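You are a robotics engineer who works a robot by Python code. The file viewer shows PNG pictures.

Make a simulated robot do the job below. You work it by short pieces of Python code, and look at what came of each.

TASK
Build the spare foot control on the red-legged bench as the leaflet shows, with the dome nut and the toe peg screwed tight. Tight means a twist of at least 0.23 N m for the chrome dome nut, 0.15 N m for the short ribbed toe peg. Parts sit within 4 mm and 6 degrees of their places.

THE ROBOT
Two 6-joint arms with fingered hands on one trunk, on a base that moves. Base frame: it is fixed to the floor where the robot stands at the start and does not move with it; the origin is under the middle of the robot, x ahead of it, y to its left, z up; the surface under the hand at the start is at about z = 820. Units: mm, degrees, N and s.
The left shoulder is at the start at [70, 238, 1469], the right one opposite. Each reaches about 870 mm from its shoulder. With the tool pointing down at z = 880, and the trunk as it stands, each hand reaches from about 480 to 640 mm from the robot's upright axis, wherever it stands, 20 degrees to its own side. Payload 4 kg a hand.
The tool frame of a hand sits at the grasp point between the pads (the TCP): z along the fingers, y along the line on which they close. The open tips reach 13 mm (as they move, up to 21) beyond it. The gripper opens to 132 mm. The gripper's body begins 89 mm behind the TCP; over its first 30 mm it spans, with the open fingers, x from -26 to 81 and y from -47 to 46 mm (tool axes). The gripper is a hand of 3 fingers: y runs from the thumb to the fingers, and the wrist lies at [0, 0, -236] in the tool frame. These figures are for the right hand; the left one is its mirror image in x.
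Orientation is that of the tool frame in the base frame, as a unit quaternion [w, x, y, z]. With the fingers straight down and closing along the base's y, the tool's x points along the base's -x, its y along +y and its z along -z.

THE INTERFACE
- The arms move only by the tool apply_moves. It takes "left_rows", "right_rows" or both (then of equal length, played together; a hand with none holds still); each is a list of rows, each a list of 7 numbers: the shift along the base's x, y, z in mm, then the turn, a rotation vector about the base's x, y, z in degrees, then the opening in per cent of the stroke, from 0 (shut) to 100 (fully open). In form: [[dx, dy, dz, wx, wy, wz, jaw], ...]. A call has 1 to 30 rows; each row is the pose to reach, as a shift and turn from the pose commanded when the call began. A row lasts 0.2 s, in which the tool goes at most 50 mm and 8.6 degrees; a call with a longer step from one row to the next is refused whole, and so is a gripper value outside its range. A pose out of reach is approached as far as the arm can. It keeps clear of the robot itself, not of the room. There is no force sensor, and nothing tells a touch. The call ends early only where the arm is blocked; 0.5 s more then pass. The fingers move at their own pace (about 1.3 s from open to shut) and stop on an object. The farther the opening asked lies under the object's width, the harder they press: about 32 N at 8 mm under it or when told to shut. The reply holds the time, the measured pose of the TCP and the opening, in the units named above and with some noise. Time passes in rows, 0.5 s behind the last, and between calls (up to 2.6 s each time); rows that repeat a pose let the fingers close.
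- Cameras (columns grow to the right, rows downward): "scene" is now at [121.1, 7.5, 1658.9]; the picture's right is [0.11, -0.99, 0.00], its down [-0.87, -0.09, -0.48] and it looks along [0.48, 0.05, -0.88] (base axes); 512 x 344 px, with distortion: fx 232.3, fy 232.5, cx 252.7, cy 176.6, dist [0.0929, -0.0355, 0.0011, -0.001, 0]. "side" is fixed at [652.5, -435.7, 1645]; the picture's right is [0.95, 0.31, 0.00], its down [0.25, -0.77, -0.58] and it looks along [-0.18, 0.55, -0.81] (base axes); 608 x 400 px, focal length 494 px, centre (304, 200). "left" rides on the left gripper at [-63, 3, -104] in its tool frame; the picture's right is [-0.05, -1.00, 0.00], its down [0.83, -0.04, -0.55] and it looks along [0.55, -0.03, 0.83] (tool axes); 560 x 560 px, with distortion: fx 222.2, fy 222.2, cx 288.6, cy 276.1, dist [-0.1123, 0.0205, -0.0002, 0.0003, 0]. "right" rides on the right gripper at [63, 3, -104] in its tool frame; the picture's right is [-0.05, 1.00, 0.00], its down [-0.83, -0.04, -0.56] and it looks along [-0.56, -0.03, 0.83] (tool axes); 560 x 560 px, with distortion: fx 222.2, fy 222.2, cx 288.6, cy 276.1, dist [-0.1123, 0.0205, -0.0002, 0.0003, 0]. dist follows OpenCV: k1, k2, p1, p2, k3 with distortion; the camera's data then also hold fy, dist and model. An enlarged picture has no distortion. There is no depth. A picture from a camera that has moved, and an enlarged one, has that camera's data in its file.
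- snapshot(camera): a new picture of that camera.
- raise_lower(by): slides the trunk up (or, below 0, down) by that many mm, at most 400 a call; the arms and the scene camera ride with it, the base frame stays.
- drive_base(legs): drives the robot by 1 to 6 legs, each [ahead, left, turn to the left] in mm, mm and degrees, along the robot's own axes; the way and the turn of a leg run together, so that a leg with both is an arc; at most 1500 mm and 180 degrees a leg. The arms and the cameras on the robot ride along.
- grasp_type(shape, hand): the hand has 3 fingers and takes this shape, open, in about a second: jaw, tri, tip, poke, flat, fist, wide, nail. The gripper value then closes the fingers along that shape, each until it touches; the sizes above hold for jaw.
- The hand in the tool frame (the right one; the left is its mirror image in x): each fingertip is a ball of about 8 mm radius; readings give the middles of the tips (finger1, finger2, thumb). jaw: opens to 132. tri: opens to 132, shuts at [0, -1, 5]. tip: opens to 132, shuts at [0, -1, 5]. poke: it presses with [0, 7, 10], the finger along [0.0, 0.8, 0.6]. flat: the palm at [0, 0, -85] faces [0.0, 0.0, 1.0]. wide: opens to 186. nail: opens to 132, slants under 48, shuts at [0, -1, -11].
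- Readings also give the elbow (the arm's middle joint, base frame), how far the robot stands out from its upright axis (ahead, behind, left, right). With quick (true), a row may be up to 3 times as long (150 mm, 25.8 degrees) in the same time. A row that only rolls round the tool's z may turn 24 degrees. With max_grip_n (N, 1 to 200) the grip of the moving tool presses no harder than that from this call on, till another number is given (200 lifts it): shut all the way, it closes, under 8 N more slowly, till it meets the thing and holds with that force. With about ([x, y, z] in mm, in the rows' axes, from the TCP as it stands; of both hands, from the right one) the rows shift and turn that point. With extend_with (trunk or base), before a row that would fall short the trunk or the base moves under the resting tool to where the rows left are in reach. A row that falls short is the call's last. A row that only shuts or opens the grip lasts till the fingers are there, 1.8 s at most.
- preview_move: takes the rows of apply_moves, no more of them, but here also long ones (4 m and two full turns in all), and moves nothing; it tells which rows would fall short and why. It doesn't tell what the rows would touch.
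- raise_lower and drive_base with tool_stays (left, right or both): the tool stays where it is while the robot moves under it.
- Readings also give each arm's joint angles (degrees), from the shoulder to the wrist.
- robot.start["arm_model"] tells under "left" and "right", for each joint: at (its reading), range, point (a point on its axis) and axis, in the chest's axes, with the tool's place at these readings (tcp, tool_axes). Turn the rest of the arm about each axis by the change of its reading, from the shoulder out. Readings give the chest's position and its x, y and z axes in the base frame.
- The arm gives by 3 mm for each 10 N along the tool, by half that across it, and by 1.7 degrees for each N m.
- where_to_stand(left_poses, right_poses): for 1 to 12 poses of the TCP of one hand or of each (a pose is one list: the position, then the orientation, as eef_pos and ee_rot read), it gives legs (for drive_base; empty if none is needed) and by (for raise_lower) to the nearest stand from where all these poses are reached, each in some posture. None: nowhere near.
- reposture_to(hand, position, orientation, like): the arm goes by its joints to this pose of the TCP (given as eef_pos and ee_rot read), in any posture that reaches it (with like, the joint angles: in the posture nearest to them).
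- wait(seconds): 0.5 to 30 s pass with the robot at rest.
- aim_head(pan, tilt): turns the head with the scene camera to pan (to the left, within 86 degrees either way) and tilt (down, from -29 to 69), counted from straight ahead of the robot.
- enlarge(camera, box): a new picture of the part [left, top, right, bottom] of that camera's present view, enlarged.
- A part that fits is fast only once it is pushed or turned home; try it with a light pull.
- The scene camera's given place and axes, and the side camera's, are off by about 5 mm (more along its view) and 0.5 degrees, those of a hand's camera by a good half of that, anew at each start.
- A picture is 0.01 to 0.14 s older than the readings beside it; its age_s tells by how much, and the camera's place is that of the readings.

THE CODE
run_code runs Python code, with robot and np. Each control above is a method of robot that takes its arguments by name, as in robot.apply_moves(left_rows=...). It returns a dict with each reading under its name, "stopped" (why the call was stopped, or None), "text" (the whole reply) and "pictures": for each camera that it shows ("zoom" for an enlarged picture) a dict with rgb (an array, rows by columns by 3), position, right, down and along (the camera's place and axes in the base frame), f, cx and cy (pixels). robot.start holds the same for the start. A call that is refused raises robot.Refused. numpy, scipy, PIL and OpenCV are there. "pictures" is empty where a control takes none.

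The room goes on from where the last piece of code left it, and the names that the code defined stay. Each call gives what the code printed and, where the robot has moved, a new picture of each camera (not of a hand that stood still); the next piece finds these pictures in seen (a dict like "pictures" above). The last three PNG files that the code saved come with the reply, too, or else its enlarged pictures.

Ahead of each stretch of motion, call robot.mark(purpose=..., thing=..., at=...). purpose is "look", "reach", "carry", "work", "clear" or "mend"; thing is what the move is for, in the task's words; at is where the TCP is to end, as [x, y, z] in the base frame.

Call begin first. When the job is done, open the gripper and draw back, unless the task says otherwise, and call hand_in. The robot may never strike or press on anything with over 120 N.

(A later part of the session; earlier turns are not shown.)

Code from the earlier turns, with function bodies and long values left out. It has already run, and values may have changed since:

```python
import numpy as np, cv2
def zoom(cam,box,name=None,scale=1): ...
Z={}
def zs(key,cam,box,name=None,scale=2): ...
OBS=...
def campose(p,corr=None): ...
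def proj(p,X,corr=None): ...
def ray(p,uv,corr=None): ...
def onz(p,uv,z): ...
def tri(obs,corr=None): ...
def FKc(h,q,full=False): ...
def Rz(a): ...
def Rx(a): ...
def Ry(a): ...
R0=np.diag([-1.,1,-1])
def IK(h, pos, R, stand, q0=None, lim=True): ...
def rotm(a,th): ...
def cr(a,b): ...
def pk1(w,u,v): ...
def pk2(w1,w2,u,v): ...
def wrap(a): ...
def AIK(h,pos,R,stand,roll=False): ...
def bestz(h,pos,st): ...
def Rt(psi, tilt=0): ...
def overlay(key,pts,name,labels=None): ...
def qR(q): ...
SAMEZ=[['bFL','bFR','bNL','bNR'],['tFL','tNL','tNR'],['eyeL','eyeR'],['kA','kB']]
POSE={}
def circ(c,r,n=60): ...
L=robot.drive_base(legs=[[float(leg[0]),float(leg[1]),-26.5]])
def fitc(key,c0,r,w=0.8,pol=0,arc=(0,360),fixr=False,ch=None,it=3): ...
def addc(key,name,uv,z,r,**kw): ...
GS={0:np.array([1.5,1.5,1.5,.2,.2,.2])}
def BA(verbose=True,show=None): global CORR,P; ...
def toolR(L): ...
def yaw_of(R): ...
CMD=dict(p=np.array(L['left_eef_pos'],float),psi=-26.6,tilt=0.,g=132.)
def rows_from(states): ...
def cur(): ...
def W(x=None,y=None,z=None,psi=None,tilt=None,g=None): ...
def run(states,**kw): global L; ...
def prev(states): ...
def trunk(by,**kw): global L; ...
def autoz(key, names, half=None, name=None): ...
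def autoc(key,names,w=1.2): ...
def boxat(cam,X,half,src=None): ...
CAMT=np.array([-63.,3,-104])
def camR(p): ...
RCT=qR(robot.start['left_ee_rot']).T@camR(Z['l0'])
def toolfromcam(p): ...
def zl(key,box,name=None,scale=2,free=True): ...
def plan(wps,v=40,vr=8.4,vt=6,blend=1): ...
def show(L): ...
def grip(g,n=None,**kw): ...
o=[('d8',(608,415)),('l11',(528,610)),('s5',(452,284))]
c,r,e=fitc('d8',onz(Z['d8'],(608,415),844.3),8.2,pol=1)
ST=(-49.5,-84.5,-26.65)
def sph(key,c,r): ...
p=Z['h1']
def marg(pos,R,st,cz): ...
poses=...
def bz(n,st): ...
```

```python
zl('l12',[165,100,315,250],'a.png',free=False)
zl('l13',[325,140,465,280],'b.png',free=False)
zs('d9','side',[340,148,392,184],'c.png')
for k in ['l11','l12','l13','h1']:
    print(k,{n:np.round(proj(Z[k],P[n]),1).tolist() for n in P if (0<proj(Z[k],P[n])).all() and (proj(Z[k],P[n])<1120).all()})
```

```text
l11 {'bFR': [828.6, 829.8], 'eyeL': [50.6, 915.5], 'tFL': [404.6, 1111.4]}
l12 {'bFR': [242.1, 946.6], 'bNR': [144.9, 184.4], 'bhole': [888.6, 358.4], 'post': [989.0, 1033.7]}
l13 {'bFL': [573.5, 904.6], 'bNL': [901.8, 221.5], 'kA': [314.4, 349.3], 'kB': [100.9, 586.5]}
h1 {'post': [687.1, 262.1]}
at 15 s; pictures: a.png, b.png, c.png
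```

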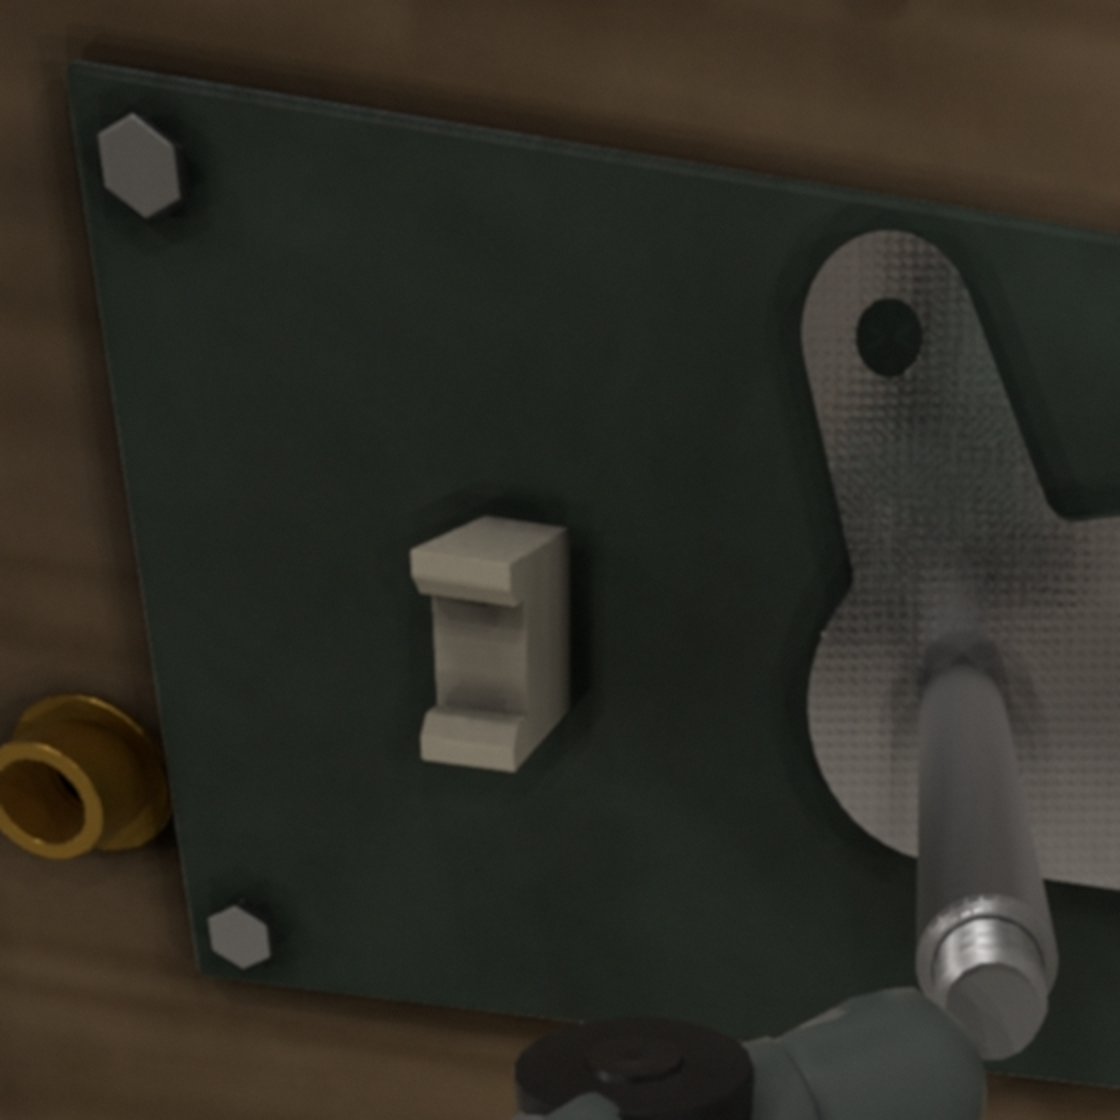

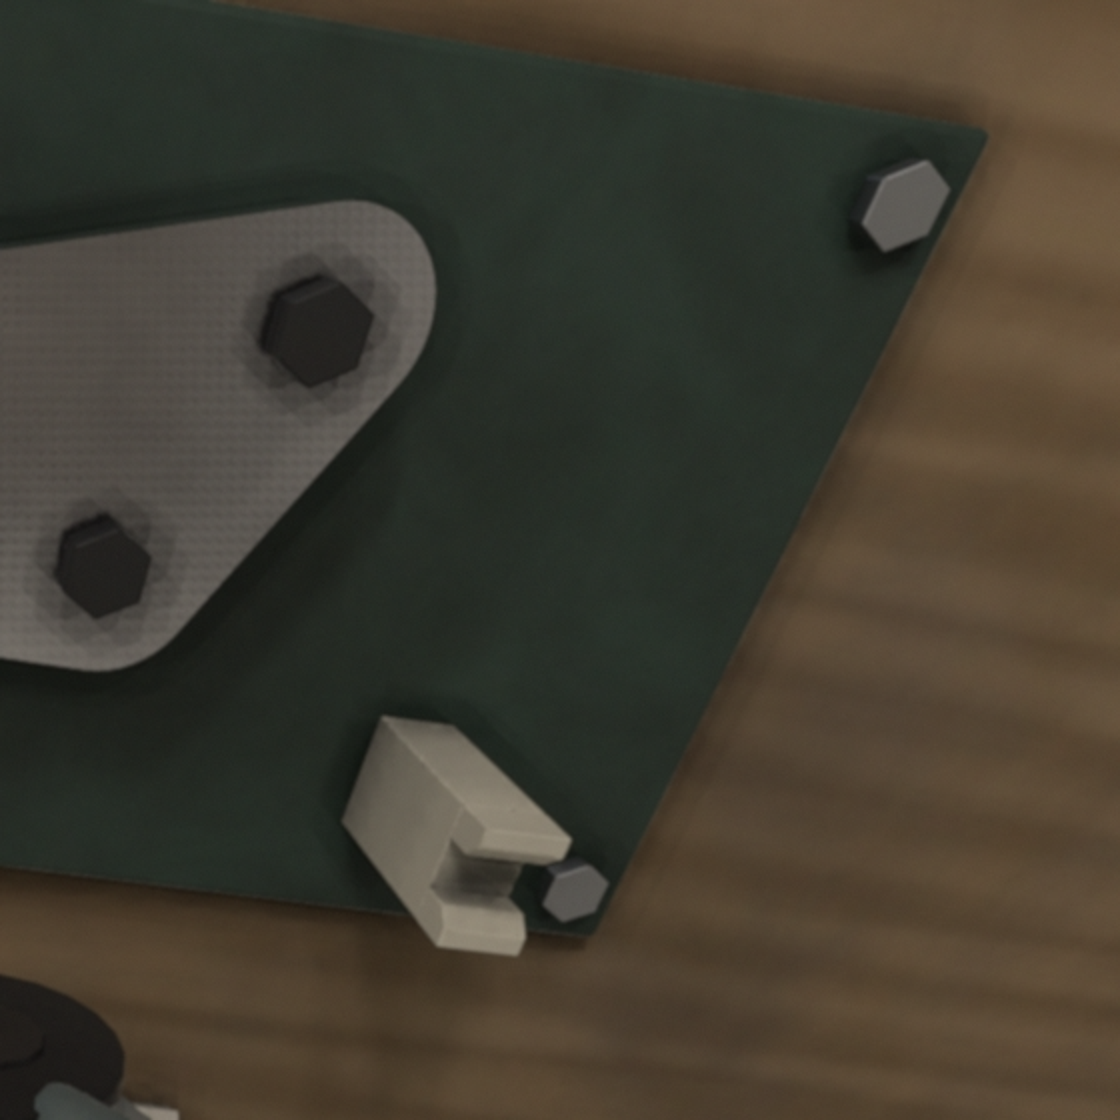

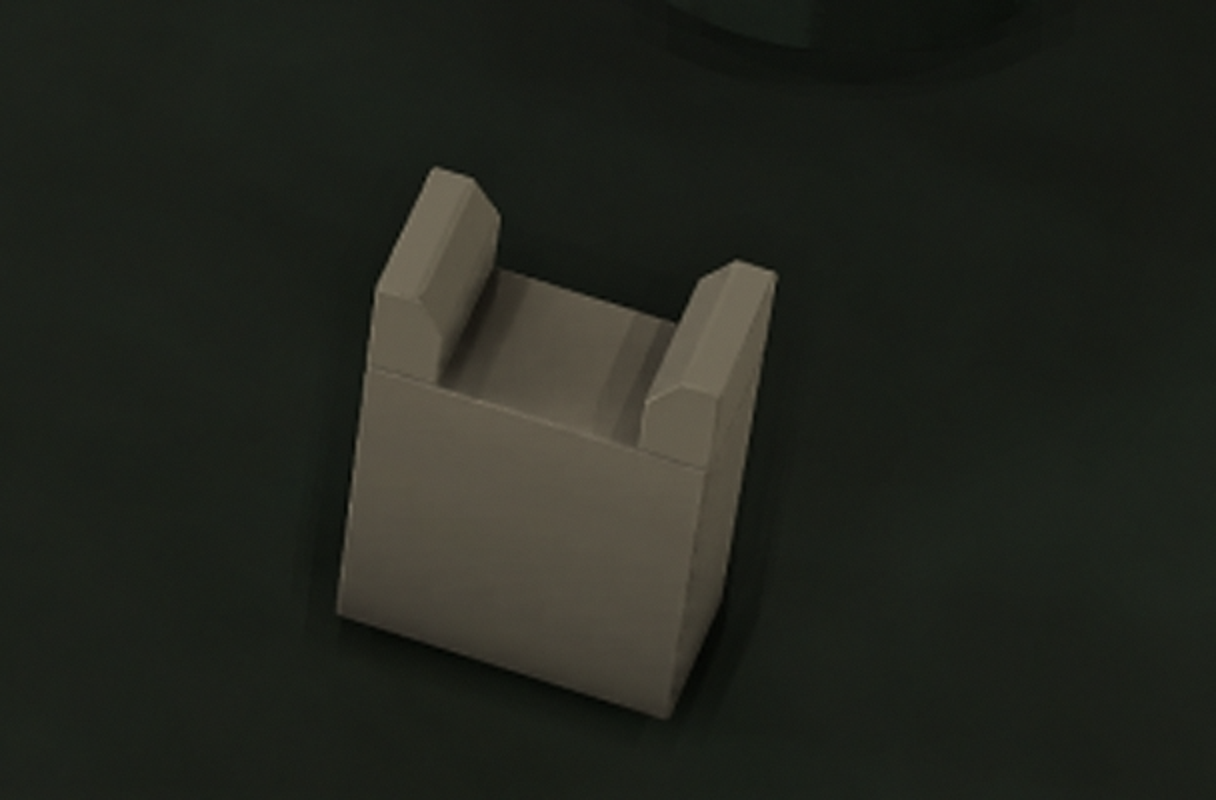

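```python
OBS['l12']=dict(bNR=(138,165),bFR=(240,937),f1a=(411,551),f1b=(510,562),f1c=(421,759),f1d=(514,771))
addc('l12','bhole',(889,338),861,5.3,pol=1)
OBS['l13']=dict(bNL=(905,206),bFL=(577,892),kA=(322,333),kB=(105,574),f2a=(485,829),f2b=(571,839),f2c=(439,946),f2d=(519,955))
OBS['d9']=dict(f1a=(377,291),f1b=(434,166),f1c=(720,397),f1d=(777,273))
OBS['d4'].update(f2a=(935,175),f2b=(956,119),f2c=(1058,205),f2d=(1075,151))
OBS['l11']=dict(bFR=(824,816),tFL=(397,1099)); addc('l11','bush2',(528,610),844.3,8.2,pol=1)
OBS['d8']=dict(bFR=(1050,305)); addc('d8','bush2',(608,415),844.3,8.2,pol=1)
addc('h1','post',(699,222),1000,4.95,w=0.5,arc=(60,260),fixr=True)
SAMEZ+= [['f1a','f1b','f1c','f1d'],['f2a','f2b','f2c','f2d']]
GS[Z['l12']['grp']]=np.array([1,1,1,.05,.05,.05])
BA(show=['bush2','post','bhole','bFR','bNR','bFL','bNL','kA','kB','f1a','f1b','f1c','f1d','f2a','f2b','f2c','f2d','hub','tFL'])
```

```text
l12 bhole [512.75 285.19 861.  ] r 5.28 e 0.04 [889.01 337.86]
l11 bush2 [597.89 118.49 844.3 ] r 8.29 e 0.08 [527.93 612.36]
d8 bush2 [599.96 119.71 844.3 ] r 8.27 e 0.03 [607.71 416.59]
h1 post [ 568.6   300.27 1000.  ] r 4.95 e 0.05 [691.77 217.95]
scene [ 2.11  4.01 -8.85  0.19  0.26 -0.7 ]
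side [-4.73  0.93  1.37  0.09 -0.1   0.06]
left [-0.38  0.07  1.36  0.05  0.08  0.2 ]
right [ 0.47  3.39  1.52  0.23  0.44 -0.23]
grp 0 [-0.44  0.31  1.05  0.13 -0.13 -0.11]
grp 1 [0.23 0.11 0.07 0.   0.   0.01]
grp 2 [-0.22 -0.15 -0.17 -0.   -0.01  0.  ]
grp 3 [ 0.06 -0.16 -0.17  0.    0.02 -0.02]
grp 6 [-0.18  0.7   0.82 -0.01  0.    0.03]
bFL [657.87 480.29 835.01] {'l0': [0.5, 0.8], 'd4': [-0.2, -1.8], 'l13': [0.3, 1.0]}
bFR [629.36 147.89 835.04] {'d1': [0.1, -0.9], 'l0': [-1.5, -0.2], 'l1': [1.0, -1.4], 's0': [-0.1, 0.8], 's1': [-0.3, 1.0], 'r0': [-0.2, 0.2], 'l12': [-0.6, -0.1], 'l11': [0.5, -0.7], 'd8': [-2.1, -3.3]}
bNL [524.78 491.43 835.03] {'l0': [0.7, -0.8], 'd4': [0.1, -1.8], 'l13': [0.2, -0.1]}
bNR [496.09 159.12 835.03] {'d1': [-0.1, -0.0], 'l0': [1.1, 0.2], 's1': [-0.1, 0.8], 'l4': [-0.1, 0.1], 'l12': [0.3, 0.1]}
bhole [514.15 285.02 860.13] {'l0': [0.0, 0.3], 's1': [0.2, 1.1], 'd4': [0.5, -1.4], 'l12': [-0.0, 0.2]}
bush2 [599.23 119.26 845.15] {'l11': [-0.0, -0.0], 'd8': [0.2, -0.0]}
f1a [546.38 209.09 877.69] {'l12': [-0.1, -0.0], 'd9': [1.8, -1.8]}
f1b [547.27 224.92 877.69] {'l12': [0.0, 0.1], 'd9': [-2.5, -0.4]}
f1c [579.07 206.09 877.7 ] {'l12': [0.0, -0.1], 'd9': [1.7, 1.7]}
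f1d [580.37 222.04 877.69] {'l12': [0.0, 0.0], 'd9': [-0.4, 0.4]}
f2a [622.13 428.3  884.88] {'d4': [0.1, -1.8], 'l13': [-0.1, -0.0]}
f2b [623.33 444.45 884.89] {'d4': [0.5, 1.6], 'l13': [0.1, -0.0]}
f2c [646.2  427.09 884.88] {'d4': [-1.1, -1.5], 'l13': [-0.1, 0.1]}
f2d [647.35 442.78 884.89] {'d4': [1.7, 0.9], 'l13': [0.0, -0.1]}
hub [526.6   23.11 851.81] {'d0': [-0.3, 0.3], 'l1': [0.3, 1.7], 's0': [-0.6, 0.6], 'l4': [-0.4, -0.4], 'l6': [-0.2, -0.5]}
kA [545.54 385.3  864.86] {'l0': [-2.5, 0.9], 's1': [0.3, -1.4], 'd4': [0.8, 3.5], 'l13': [-0.5, -0.2]}
kB [585.58 356.8  864.87] {'l0': [-1.0, -0.1], 's1': [-0.7, -1.1], 'd4': [1.5, 3.9], 'l13': [-0.5, -0.5]}
post [570.03 300.12 999.65] {'l0': [0.7, 0.0], 's1': [-0.8, 0.7], 'd7': [-4.4, 1.2], 'h1': [0.3, 0.4]}
tFL [680.29  69.62 831.92] {'d0': [0.4, 1.5], 'l1': [0.2, 0.4], 's0': [1.1, -0.7], 's1': [0.5, -0.3], 'l4': [-0.0, -0.3], 'l9': [0.7, -0.2], 'l11': [0.3, 0.0]}
at 15 s; pictures: none, as the robot has not moved
```

```python
def qpath(states,cz=None,st=None):
    cz=cz or L['chest position'][2]; out=[]
    for s in states:
        q,m=AIK('left',s[:3],Rt(s[3],s[4]),(*(st or ST),cz),True); out.append(np.r_[q if q is not None else np.full(7,np.nan),m])
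    return np.array(out)
def go(states,**kw):
    r=robot.preview_move(left_rows=rows_from(states[:30]))
    if 'every row is in reach' not in r['text']:
        print('NOT RUN:',r['text'][:500]); return None
    return run(states,**kw)
robot.mark(purpose='mend',thing='brass bush',at=[599,119,842])
r=robot.preview_move(left_rows=[[0,0,0,0,0,0,0]]); print(r['text'])
L=robot.grasp_type(shape='tri',hand='left'); print(L['text'][:420])
r=robot.preview_move(left_rows=[[0,0,0,0,0,0,100]]); print(r['text'])
```

```text
every row is in reach
left fingertips at the last pose, as now bent (base frame): [[560.0, 288.0, 1036.0], [584.0, 287.0, 1036.0], [572.0, 294.0, 1038.0]]
t: 16.4
left_eef_pos: [572.8, 293.0, 1038.2]
left_ee_rot: [0.001, 1.0, -0.002, -0.001]
left_grip_width: 131.0
left_shape: tri
left_fingertips: [[-12.0, 70.0, 7.0], [11.9, 67.2, 8.4], [-0.1, -70.1, 6.4]]
left_joint angles: [-24.0, 90.4, 0.0, 85.0, 92.7, -66.1, -69.1]
left_elbow: [289.0, 371.3, 1405.7]
right_eef_pos: [285.0, -469.4, 930.5]
right_ee_rot: [-0.002, 0.23, 0.973, -0.001]
right_grip_width: 132.0
right_shape:
every row is in reach
left fingertips at the last pose, as now bent (base frame): [[559.0, 220.0, 1033.0], [584.0, 224.0, 1032.0], [572.0, 361.0, 1034.0]]
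at 16 s; pictures: scene, left, side
```

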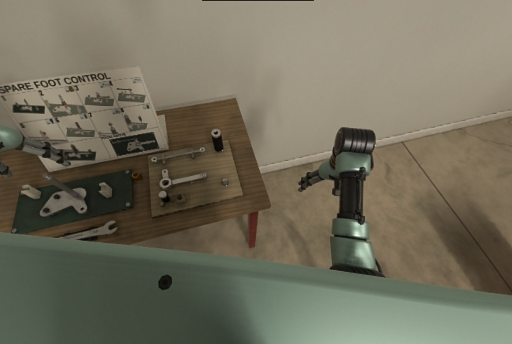

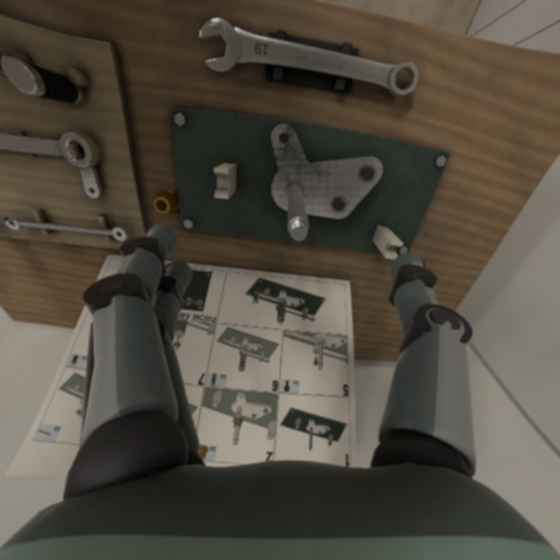

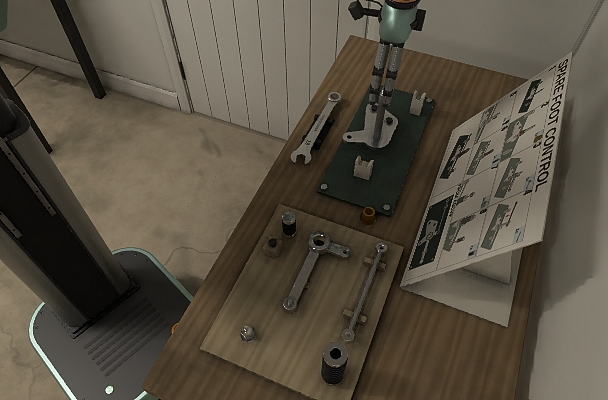

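```python
zl('h2',[250,180,346,276],free=False); Z['h2']['grp']=Z['l12']['grp']; Z['h2']['position']=Z['l12']['position']
addc('h2','post',None,None,4.95,w=1.0); del OBS['h1']
overlay('h2',[circ(onz(Z['h2'],OBS['h2']['post'],999.65),4.95)],'a.png')
CMD['p']=np.array([571.9,290.8,1040.2]); CMD['g']=132
st=plan([W(578,245,1025,-165,0,95),W(599,119,935,-105,0,34),W(598.0,119.3,880,-95)],v=[14,28,25])
print(qpath(st)); go(st);
```

```text
h2 post [569.45 300.14 999.65] r 5.31 e 0.09 [567.73 640.14]
[[-11.51  78.99   0.    84.92  80.05 -77.73 -66.35  37.27]
 [ -6.7   73.89   0.    85.48  74.45 -82.24 -61.37  32.76]
 [ -3.11  69.71   0.    85.93  69.97 -85.66 -56.55  29.34]
 [  0.    65.66   0.    86.19  65.72 -88.6  -51.42  26.4 ]
 [  3.38  60.36   0.    85.8   60.22 -91.46 -43.93  23.54]
 [  6.25  55.27   0.    85.04  54.93 -93.58 -36.07  21.42]
 [  8.69  50.58   0.    84.    50.03 -95.02 -28.35  19.98]
 [ 10.84  46.21   0.    82.68  45.44 -95.91 -20.71  19.09]
 [ 12.8   42.1    0.    81.07  41.11 -96.29 -13.12  18.71]
 [ 14.64  38.24   0.    79.17  37.03 -96.22  -5.55  18.78]
 [ 16.34  34.67   0.    76.91  33.25 -95.63   1.88  19.37]
 [ 16.82  32.44   0.    73.57  30.93 -92.98   6.22  22.02]
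 [ 17.07  30.78   0.    69.4   29.27 -89.35   9.06  25.65]
 [ 17.34  29.96   0.    67.11  28.49 -87.47  10.44  27.53]]
t 19.6 stop None cmd [598.  119.3 880. ] psi -95.0 d [-2.5  0.7 -0.3] dcam None roterr [ 0.25  0.23 -0.03] w 33.7
  tips [[-12.4, 24.8, 4.9], [12.0, 25.3, 4.7], [-1.0, -25.2, 4.7]] q [16.2, 30.4, 0.0, 68.8, 28.9, -87.8, 11.0] chest z 1413.5
at 20 s; pictures: scene, left, side, a.png
```

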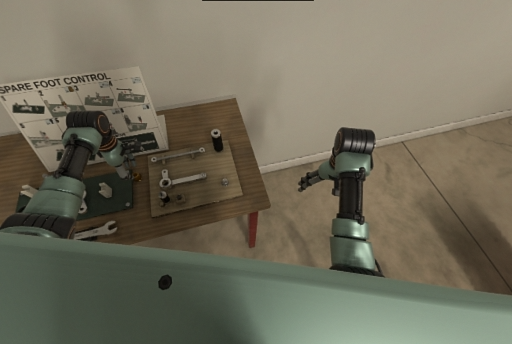

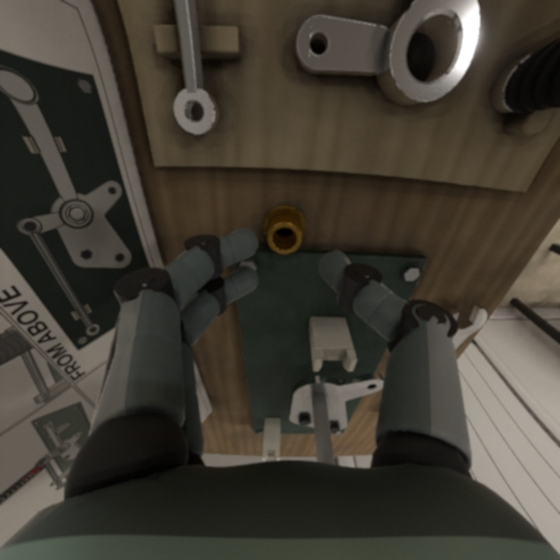

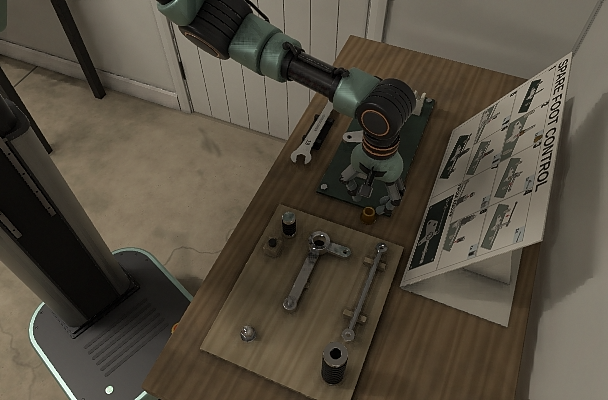

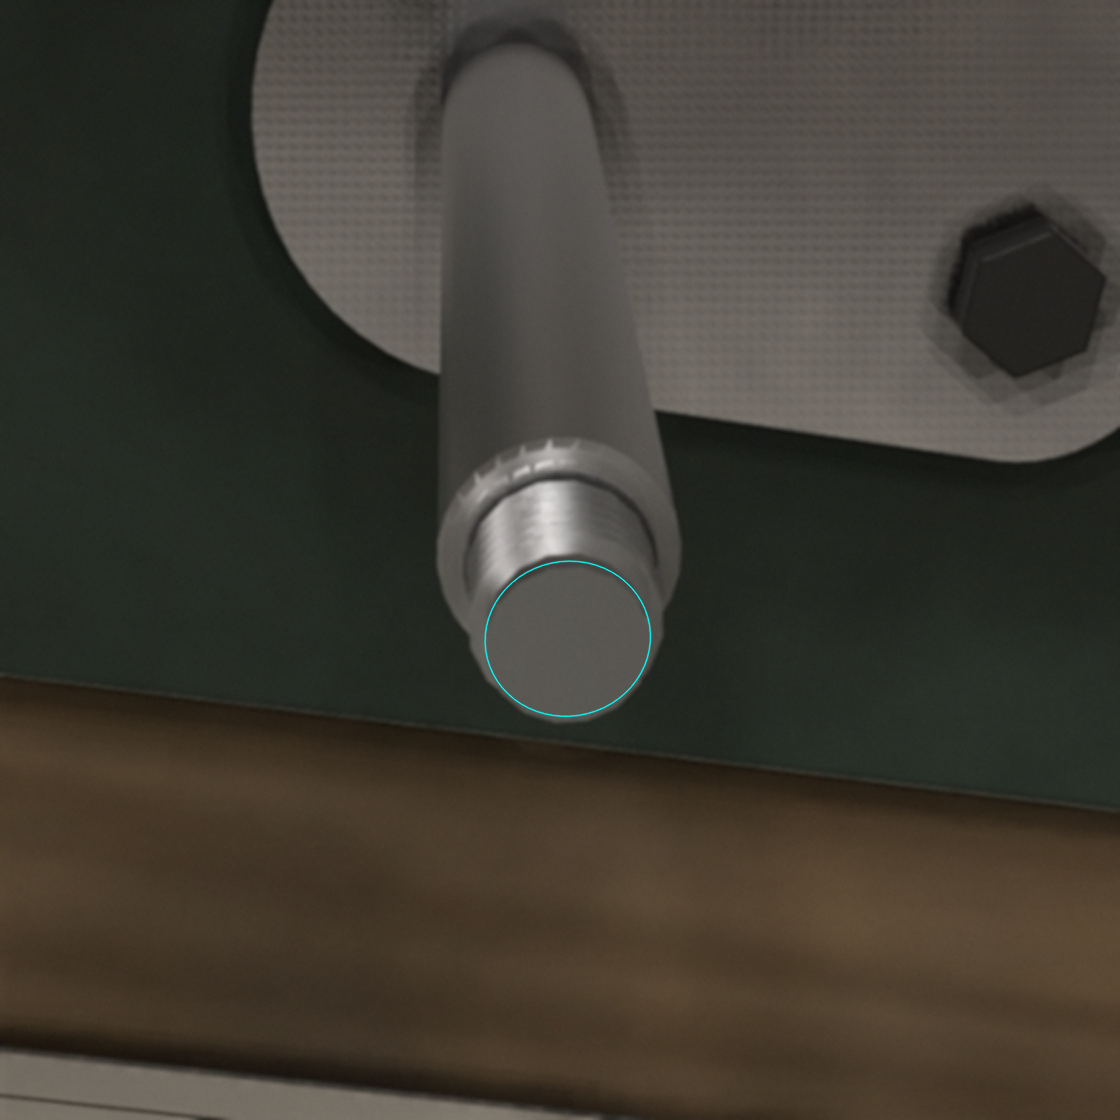

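```python
OBS['h2']['post']=(567.5,638.5)
zl('l14',[238,182,334,278],free=False); addc('l14','bush2',None,None,8.2,pol=1,w=2)
zl('l15',[150,0,350,200],free=False); addc('l15','lhole',None,None,4.1,pol=1,w=2); addc('l15','eyeL',None,None,10.5,pol=-1,w=2)
zl('l16',[340,0,500,160],free=False); addc('l16','hub',None,None,20,pol=-1,w=2)
zl('l17',[280,260,430,410],free=False)
overlay('l15',[circ(onz(Z['l15'],OBS['l15']['lhole'],844.4),4.1),circ(onz(Z['l15'],OBS['l15']['eyeL'],852),10.5),P['tFL']],'a.png')
overlay('l16',[circ(onz(Z['l16'],OBS['l16']['hub'],851.8),20),circ(onz(Z['l16'],OBS['l16']['hub'],851.8),11.8)],'b.png')
overlay('l17',[P[n] for n in ['f1a','f1b','f1c','f1d','bNR','bhole']],'c.png')
print(Z['l14']['tcp']-CMD['p'], Z['l14']['raw']-Z['l14']['position'])
```

```text
l14 bush2 [598.14 120.43 845.15] r 8.32 e 0.01 [544.04 674.42]
l15 lhole [577.32  19.18 844.42] r 4.32 e 0.04 [920.79 281.34]
l15 eyeL [639.59  45.03 852.07] r 10.43 e 0.06 [305.77 660.57]
l16 hub [525.2   23.55 851.81] r 20.08 e 0.05 [651.02 346.44]
[-2.17  1.33 -0.03] [0.33 0.63 0.27]
at 20 s; pictures: a.png, b.png, c.png
```

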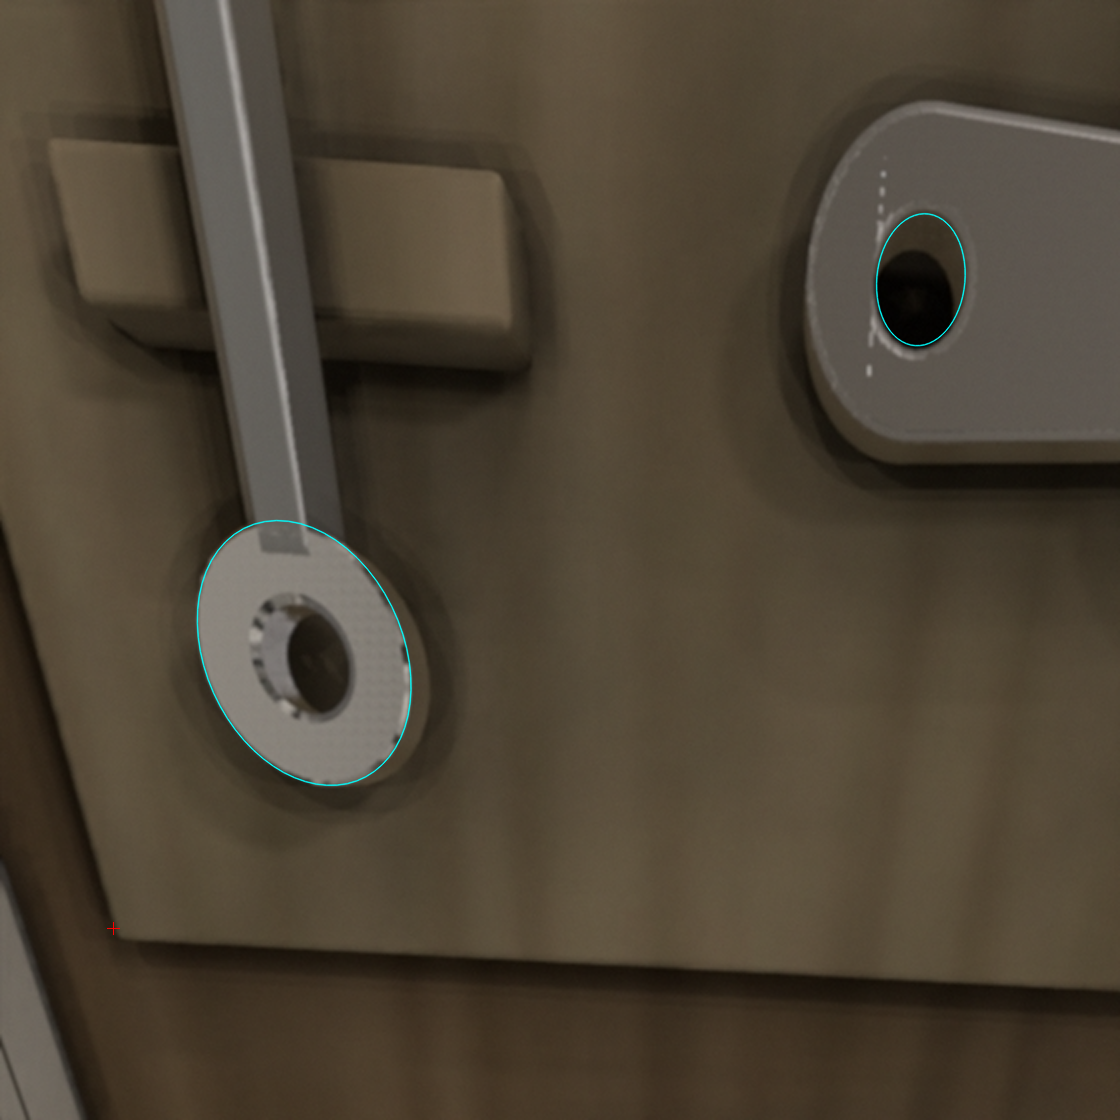

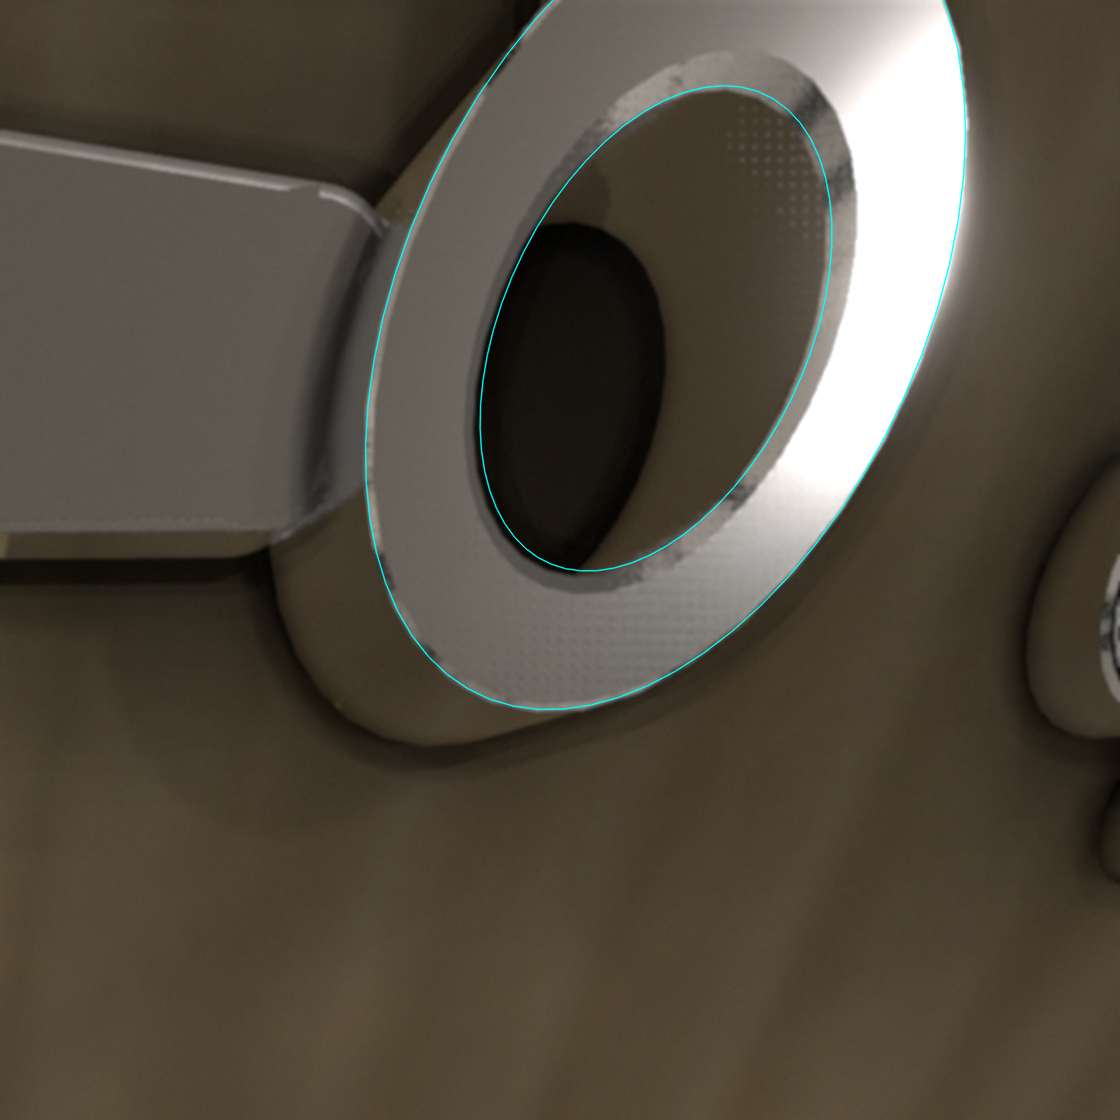

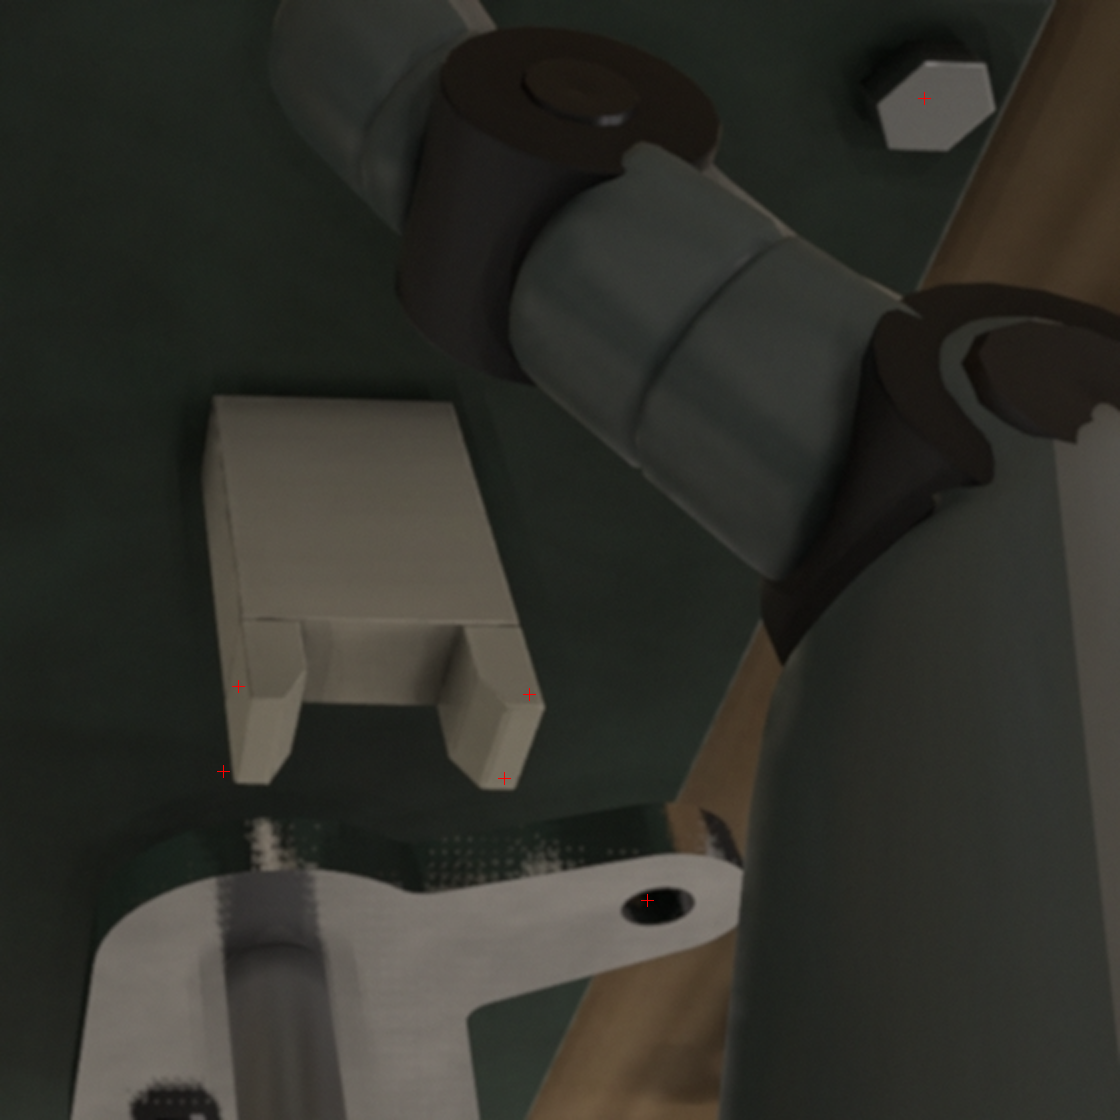

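```python
OBS['l17']=dict(f1a=(544,706),f1b=(515,789),f1c=(248,697),f1d=(235,783),bNR=(936,106),bhole=(658,906))
OBS['l15']['tFL']=(119,938)
GS[Z['l14']['grp']]=np.array([1,1,1,.04,.04,.04])
BA(show=['bush2','post','hub','lhole','eyeL','f1a','f1d','bhole'])
def settle(key):
    # true TCP of this stand from the fitted landmarks; corrects all pictures of the stand
    g=Z[key]['grp']; d=camR(Z[key])@POSE[g][:3]
    return Z[key]['tcp']+d
t=settle('l14'); print(t,t-CMD['p'])
CMD['p']=t.copy()
Rr=Rt(-95); tgt=P['bush2']-Rr@np.array([0.3,1.8,0]); print(tgt)
st=plan([W(tgt[0],tgt[1],841.2,g=30)],v=14)
go(st)
grip(15,200);
```

```text
scene [ 2.47  3.76 -8.96  0.16  0.24 -0.73]
side [-4.47  0.91  1.26  0.09 -0.12  0.04]
left [-0.51 -0.05  1.34  0.03  0.1   0.19]
right [ 0.45  3.5   1.51  0.25  0.45 -0.25]
grp 0 [-0.28  0.54  1.05  0.12 -0.15 -0.14]
grp 1 [ 0.24  0.23  0.04  0.01  0.   -0.  ]
grp 2 [-0.2  -0.07 -0.16 -0.01 -0.01  0.  ]
grp 3 [ 0.17 -0.13 -0.17 -0.    0.02 -0.03]
grp 6 [-0.05  0.55  0.54 -0.01  0.01  0.  ]
grp 7 [-0.81 -0.99  0.34  0.   -0.01  0.04]
bhole [513.77 285.02 859.91] {'l0': [0.1, 0.4], 's1': [0.3, 1.6], 'd4': [-0.2, -0.5], 'l12': [-0.2, -0.3], 'l17': [-0.7, 0.3]}
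bush2 [599.01 119.29 845.14] {'l11': [-0.1, -0.3], 'd8': [-0.6, 0.2], 'l14': [-0.2, 0.1]}
eyeL [640.14  44.34 852.06] {'d0': [-0.1, 0.7], 'l1': [-0.7, -0.6], 's0': [-0.1, -0.5], 's1': [-0.7, -0.2], 'l4': [0.3, 1.4], 'l9': [-0.4, 0.2], 'l15': [-0.1, -0.1]}
f1a [545.97 209.13 877.77] {'l12': [-0.2, -1.0], 'd9': [-0.2, -2.7], 'l17': [-0.8, 0.1]}
f1d [580.09 222.14 877.78] {'l12': [0.2, 0.0], 'd9': [-0.9, -0.6], 'l17': [-0.0, -0.3]}
hub [526.53  23.08 851.89] {'d0': [-0.2, 0.3], 'l1': [0.5, 1.6], 's0': [-0.5, 0.5], 'l4': [-0.3, -0.5], 'l6': [-0.2, -0.5], 'l16': [0.0, 0.1]}
lhole [578.27  18.68 844.41] {'d0': [-0.4, -0.9], 'l1': [0.0, 0.2], 's0': [-0.2, -0.4], 's1': [0.1, -0.4], 'l4': [-0.1, -1.1], 'l9': [0.2, -0.6], 'l15': [-0.1, -0.1]}
post [569.9  300.06 999.87] {'l0': [0.9, 0.0], 's1': [-0.6, 0.3], 'd7': [-2.5, 0.6], 'h2': [0.4, 0.2]}
[596.61 119.98 879.14] [-1.39  0.68 -0.86]
[597.19 119.15 845.14]
t 20.8 stop None cmd [597.19 119.15 841.2 ] psi -95.0 d [2.71 1.35 0.9 ] dcam None roterr [ 0.25  0.07 -0.11] w 29.8
  tips [[-12.2, 22.6, 5.4], [11.4, 23.9, 6.0], [0.2, -23.7, 3.5]] q [18.7, 27.7, 0.0, 59.4, 26.3, -81.3, 7.6] chest z 1413.5
t 22.7 stop None cmd [597.19 119.15 841.2 ] psi -95.0 d [ 2.41  0.65 -0.1 ] dcam None roterr [ 0.32 -0.01 -0.11] w 16.3
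  tips [[-12.1, 16.5, 5.7], [12.0, 15.0, 3.6], [-0.2, -16.7, 3.9]] q [18.6, 27.6, 0.0, 59.7, 26.2, -81.4, 7.8] chest z 1413.5
at 23 s; pictures: scene, left, side
```

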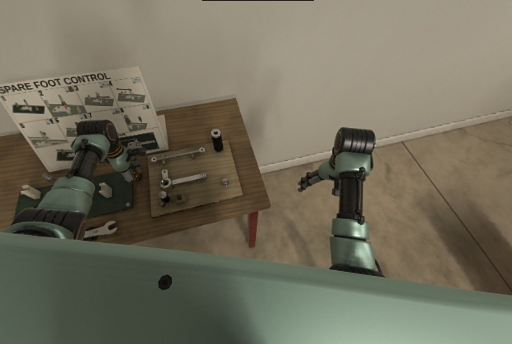

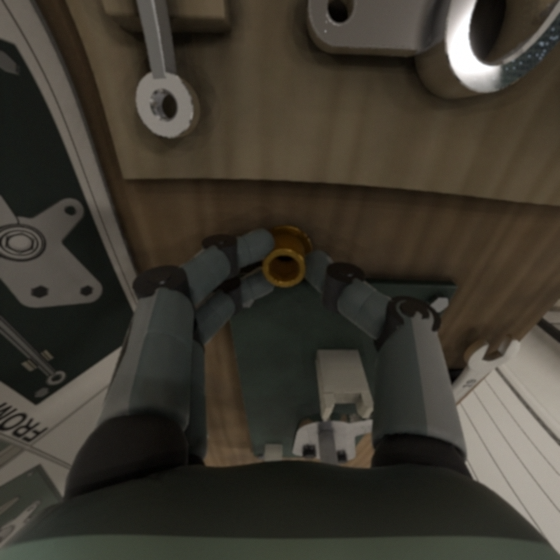

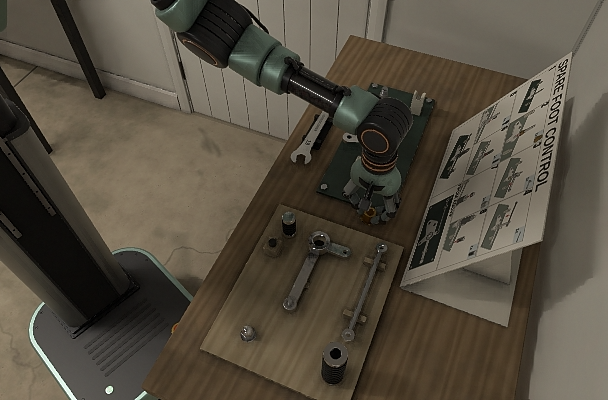

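```python
def hz(key,box,name=None):
    # enlarged hand picture whose pose is the tool frame itself (z flipped to point up), for things in the hand
    p=zs(key,'left',box,name); R=R0@RCT
    p['position']=R0@CAMT; p['right'],p['down'],p['along']=R[:,0],R[:,1],R[:,2]; return p
def inhand(key,r,c0,**kw):
    c,rr,e=fitc(key,R0@np.array(c0,float),r,**kw); t=R0@c
    print(key,'in tool',t,'r %.2f e %.2f'%(rr,e)); return t
HB=[240,215,336,311]
hz('h3',HB,'a.png'); inhand('h3',8.2,[1,1.8,-4],pol=1,w=1.5)
st=plan([W(z=851.2)],v=5); go(st)
hz('h4',HB); inhand('h4',8.2,[1,1.8,-4],pol=1,w=1.5)
L=robot.wait(seconds=1.5); show(L)
hz('h5',HB,'b.png'); inhand('h5',8.2,[1,1.8,-4],pol=1,w=1.5)
```

```text
h3 in tool [-0.59  2.29 -4.  ] r 8.38 e 0.05
t 23.8 stop None cmd [597.19 119.15 851.2 ] psi -95.0 d [ 0.91 -0.65  0.8 ] dcam None roterr [ 0.32 -0.01 -0.11] w 16.8
  tips [[-12.1, 16.5, 5.7], [12.9, 16.0, 4.7], [0.3, -17.6, 3.9]] q [18.0, 28.2, 0.0, 62.2, 26.7, -83.3, 8.6] chest z 1413.5
h4 in tool [-0.79  2.03 -4.  ] r 8.39 e 0.05
t 25.3 stop None cmd [597.19 119.15 851.2 ] psi -95.0 d [ 1.01 -0.65  0.7 ] dcam None roterr [ 0.32 -0.01 -0.11] w 14.1
  tips [[-12.2, 16.0, 6.2], [11.7, 15.6, 5.0], [-0.3, -16.6, 4.9]] q [18.1, 28.2, 0.0, 62.1, 26.7, -83.3, 8.6] chest z 1413.5
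h5 in tool [-0.6   1.92 -4.  ] r 8.28 e 0.09
at 25 s; pictures: scene, left, side, a.png, b.png
```

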